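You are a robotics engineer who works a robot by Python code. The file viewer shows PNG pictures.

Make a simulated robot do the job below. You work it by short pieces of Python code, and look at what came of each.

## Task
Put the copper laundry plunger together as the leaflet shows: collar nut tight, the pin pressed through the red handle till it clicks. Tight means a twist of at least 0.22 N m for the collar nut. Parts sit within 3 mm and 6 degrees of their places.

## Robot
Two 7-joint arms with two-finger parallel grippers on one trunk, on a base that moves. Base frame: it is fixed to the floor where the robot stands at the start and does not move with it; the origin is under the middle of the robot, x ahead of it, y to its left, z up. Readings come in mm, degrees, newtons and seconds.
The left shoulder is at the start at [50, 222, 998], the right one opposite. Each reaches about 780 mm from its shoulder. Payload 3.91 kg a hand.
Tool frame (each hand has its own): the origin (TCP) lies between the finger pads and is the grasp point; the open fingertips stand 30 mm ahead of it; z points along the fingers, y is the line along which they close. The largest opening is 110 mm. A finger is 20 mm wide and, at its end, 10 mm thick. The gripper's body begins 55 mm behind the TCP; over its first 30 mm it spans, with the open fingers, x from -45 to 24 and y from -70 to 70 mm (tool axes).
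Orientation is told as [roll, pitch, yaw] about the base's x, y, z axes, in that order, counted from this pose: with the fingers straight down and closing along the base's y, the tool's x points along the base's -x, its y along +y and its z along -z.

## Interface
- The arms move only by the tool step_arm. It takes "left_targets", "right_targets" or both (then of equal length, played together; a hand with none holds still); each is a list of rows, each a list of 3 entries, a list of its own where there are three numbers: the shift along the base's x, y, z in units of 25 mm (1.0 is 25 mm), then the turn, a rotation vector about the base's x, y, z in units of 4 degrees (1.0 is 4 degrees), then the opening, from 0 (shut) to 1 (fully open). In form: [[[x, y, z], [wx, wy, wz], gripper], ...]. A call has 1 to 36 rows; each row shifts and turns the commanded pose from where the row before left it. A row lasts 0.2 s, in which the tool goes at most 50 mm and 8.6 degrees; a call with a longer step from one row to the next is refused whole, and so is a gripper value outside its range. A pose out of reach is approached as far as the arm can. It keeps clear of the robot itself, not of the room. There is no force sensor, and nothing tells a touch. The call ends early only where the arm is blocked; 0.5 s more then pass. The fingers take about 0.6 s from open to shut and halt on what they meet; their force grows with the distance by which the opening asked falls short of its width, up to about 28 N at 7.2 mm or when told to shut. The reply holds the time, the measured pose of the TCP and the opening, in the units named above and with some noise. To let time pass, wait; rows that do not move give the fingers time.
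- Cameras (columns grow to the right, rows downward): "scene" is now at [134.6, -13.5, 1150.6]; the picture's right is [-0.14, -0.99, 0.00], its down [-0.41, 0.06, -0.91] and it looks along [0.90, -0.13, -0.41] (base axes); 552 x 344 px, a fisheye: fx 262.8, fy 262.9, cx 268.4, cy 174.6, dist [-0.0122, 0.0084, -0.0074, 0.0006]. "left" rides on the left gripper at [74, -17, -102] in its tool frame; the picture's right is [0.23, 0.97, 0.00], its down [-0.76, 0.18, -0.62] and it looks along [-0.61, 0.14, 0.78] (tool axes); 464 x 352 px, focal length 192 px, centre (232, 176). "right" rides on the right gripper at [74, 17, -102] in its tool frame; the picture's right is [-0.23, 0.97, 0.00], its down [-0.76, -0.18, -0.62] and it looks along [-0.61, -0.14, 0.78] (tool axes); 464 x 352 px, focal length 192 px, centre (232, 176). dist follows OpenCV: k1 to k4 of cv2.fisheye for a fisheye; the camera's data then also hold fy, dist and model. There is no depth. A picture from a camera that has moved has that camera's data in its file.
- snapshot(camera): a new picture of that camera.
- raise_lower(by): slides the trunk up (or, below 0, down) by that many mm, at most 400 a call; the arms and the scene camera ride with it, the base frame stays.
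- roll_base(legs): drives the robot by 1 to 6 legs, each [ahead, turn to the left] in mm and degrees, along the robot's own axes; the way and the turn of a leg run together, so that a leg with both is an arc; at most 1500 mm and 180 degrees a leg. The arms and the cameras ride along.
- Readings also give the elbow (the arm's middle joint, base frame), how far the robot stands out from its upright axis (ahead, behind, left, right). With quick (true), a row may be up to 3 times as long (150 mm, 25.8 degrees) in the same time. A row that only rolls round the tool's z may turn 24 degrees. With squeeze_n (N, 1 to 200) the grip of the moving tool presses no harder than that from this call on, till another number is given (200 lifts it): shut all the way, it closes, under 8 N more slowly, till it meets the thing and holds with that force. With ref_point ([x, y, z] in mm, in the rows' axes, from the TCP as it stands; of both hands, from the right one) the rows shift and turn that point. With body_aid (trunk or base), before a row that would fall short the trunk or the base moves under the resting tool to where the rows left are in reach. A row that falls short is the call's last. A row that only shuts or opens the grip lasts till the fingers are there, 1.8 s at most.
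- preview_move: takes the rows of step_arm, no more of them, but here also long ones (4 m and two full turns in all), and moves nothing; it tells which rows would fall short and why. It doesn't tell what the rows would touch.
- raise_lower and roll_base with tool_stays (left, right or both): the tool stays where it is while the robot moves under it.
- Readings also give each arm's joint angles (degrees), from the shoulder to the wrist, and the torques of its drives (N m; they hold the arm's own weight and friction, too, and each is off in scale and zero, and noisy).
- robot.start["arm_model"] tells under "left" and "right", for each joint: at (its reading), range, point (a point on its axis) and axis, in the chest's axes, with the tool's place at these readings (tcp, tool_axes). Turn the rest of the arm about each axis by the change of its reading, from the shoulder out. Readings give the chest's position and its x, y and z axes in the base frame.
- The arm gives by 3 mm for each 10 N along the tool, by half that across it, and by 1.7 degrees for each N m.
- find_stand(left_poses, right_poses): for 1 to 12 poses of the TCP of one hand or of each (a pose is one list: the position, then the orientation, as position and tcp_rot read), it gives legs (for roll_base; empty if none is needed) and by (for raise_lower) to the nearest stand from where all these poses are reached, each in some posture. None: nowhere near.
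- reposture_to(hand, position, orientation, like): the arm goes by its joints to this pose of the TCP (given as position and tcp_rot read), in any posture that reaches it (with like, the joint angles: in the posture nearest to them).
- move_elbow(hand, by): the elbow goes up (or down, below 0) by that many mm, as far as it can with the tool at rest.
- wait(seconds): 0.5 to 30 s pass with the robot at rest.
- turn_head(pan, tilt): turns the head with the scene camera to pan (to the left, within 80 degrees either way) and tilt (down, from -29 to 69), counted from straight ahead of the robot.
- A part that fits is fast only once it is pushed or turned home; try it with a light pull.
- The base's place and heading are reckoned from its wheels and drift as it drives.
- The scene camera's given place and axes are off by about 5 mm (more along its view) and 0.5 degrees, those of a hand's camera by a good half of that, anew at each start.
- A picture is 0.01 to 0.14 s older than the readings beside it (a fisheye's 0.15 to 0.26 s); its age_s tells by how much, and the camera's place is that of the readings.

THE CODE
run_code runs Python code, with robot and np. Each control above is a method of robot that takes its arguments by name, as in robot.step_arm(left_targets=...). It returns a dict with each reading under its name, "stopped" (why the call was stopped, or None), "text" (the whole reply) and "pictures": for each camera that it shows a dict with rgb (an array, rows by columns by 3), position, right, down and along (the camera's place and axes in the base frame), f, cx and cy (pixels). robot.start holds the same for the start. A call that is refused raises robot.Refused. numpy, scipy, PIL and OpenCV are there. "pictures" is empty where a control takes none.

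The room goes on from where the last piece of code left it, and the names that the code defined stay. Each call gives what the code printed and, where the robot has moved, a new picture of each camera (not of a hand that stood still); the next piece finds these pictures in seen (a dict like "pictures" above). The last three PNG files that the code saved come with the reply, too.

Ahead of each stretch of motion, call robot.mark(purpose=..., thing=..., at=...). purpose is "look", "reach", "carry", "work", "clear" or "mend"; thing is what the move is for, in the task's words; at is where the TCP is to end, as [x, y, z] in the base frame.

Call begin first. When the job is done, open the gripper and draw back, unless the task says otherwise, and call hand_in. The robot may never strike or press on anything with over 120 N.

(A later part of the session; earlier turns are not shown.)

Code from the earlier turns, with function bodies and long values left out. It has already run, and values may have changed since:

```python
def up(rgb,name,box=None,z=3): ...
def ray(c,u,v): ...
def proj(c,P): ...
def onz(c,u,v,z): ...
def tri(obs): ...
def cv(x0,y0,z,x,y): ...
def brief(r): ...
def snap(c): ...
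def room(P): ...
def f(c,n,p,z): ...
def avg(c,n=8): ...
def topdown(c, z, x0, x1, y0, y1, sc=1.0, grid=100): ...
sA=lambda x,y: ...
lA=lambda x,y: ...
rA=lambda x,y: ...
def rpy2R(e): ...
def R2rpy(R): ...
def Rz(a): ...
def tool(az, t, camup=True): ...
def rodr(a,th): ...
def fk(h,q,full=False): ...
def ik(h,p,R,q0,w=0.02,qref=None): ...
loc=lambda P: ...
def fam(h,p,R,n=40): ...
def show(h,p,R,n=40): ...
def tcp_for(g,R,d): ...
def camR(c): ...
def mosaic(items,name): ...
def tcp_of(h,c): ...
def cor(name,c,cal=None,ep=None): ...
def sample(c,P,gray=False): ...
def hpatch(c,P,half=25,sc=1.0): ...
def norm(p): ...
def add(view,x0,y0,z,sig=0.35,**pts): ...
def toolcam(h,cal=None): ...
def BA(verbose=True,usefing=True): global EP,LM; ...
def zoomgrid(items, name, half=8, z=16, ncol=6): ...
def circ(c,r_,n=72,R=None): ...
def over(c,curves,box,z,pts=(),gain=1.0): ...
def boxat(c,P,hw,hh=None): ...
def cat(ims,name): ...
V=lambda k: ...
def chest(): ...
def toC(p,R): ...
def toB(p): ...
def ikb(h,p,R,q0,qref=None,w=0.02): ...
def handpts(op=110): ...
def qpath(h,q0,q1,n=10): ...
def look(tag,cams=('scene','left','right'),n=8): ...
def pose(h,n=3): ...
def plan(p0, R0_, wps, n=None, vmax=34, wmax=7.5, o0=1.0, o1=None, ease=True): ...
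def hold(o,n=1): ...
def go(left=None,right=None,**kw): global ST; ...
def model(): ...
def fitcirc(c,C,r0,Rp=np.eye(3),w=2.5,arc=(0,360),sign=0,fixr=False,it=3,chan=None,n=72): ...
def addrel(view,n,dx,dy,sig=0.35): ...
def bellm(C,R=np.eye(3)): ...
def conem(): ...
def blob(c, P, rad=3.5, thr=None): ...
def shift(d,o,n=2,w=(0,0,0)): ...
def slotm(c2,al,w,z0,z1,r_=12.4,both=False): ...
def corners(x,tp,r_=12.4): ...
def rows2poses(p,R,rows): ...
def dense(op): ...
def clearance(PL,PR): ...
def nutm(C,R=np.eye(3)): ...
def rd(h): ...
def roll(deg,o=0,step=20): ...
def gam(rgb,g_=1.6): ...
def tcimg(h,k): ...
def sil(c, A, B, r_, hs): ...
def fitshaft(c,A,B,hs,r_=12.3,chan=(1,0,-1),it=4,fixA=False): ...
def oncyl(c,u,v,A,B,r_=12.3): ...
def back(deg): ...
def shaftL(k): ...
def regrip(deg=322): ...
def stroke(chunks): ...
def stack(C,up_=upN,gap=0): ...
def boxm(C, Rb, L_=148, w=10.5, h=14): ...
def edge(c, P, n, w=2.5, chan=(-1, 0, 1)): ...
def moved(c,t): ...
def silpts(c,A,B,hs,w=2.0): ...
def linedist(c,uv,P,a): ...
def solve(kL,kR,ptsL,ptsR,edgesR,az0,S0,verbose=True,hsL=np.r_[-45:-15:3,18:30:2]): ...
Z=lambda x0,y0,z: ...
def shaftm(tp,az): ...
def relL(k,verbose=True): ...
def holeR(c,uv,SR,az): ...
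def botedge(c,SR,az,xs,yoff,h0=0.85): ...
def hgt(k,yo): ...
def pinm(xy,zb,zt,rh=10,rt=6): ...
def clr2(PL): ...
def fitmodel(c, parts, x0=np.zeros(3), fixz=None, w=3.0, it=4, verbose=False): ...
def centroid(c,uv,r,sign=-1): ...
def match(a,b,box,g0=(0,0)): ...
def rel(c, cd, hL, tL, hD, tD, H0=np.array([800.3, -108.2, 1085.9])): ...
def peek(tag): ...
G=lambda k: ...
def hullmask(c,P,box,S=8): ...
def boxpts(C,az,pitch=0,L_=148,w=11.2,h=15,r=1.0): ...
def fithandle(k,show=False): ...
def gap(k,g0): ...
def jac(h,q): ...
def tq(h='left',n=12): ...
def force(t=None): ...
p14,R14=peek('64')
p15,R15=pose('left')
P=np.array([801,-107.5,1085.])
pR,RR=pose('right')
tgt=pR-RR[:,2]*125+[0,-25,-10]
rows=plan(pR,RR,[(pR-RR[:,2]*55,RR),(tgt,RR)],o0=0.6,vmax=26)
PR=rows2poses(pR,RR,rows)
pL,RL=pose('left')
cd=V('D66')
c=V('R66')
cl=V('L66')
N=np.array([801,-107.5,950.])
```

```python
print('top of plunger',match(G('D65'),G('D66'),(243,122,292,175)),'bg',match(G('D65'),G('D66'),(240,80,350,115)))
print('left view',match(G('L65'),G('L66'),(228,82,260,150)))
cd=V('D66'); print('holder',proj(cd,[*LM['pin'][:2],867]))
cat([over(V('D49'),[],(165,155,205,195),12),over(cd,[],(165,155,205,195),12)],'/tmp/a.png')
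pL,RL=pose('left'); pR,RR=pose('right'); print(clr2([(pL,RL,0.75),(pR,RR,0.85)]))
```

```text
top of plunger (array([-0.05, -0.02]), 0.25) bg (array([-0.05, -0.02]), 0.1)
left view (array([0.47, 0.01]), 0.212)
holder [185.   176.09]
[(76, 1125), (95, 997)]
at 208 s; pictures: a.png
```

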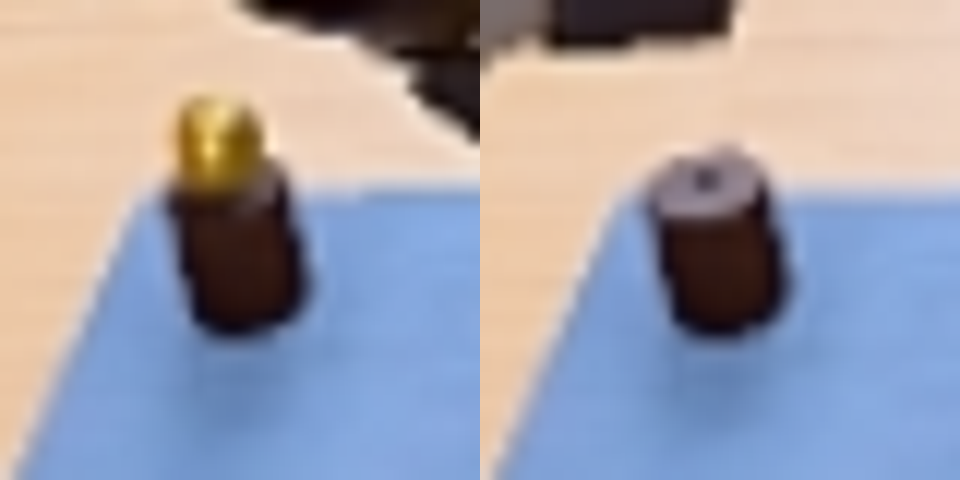

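Request:
hand_in()

```text
Handed in.
```

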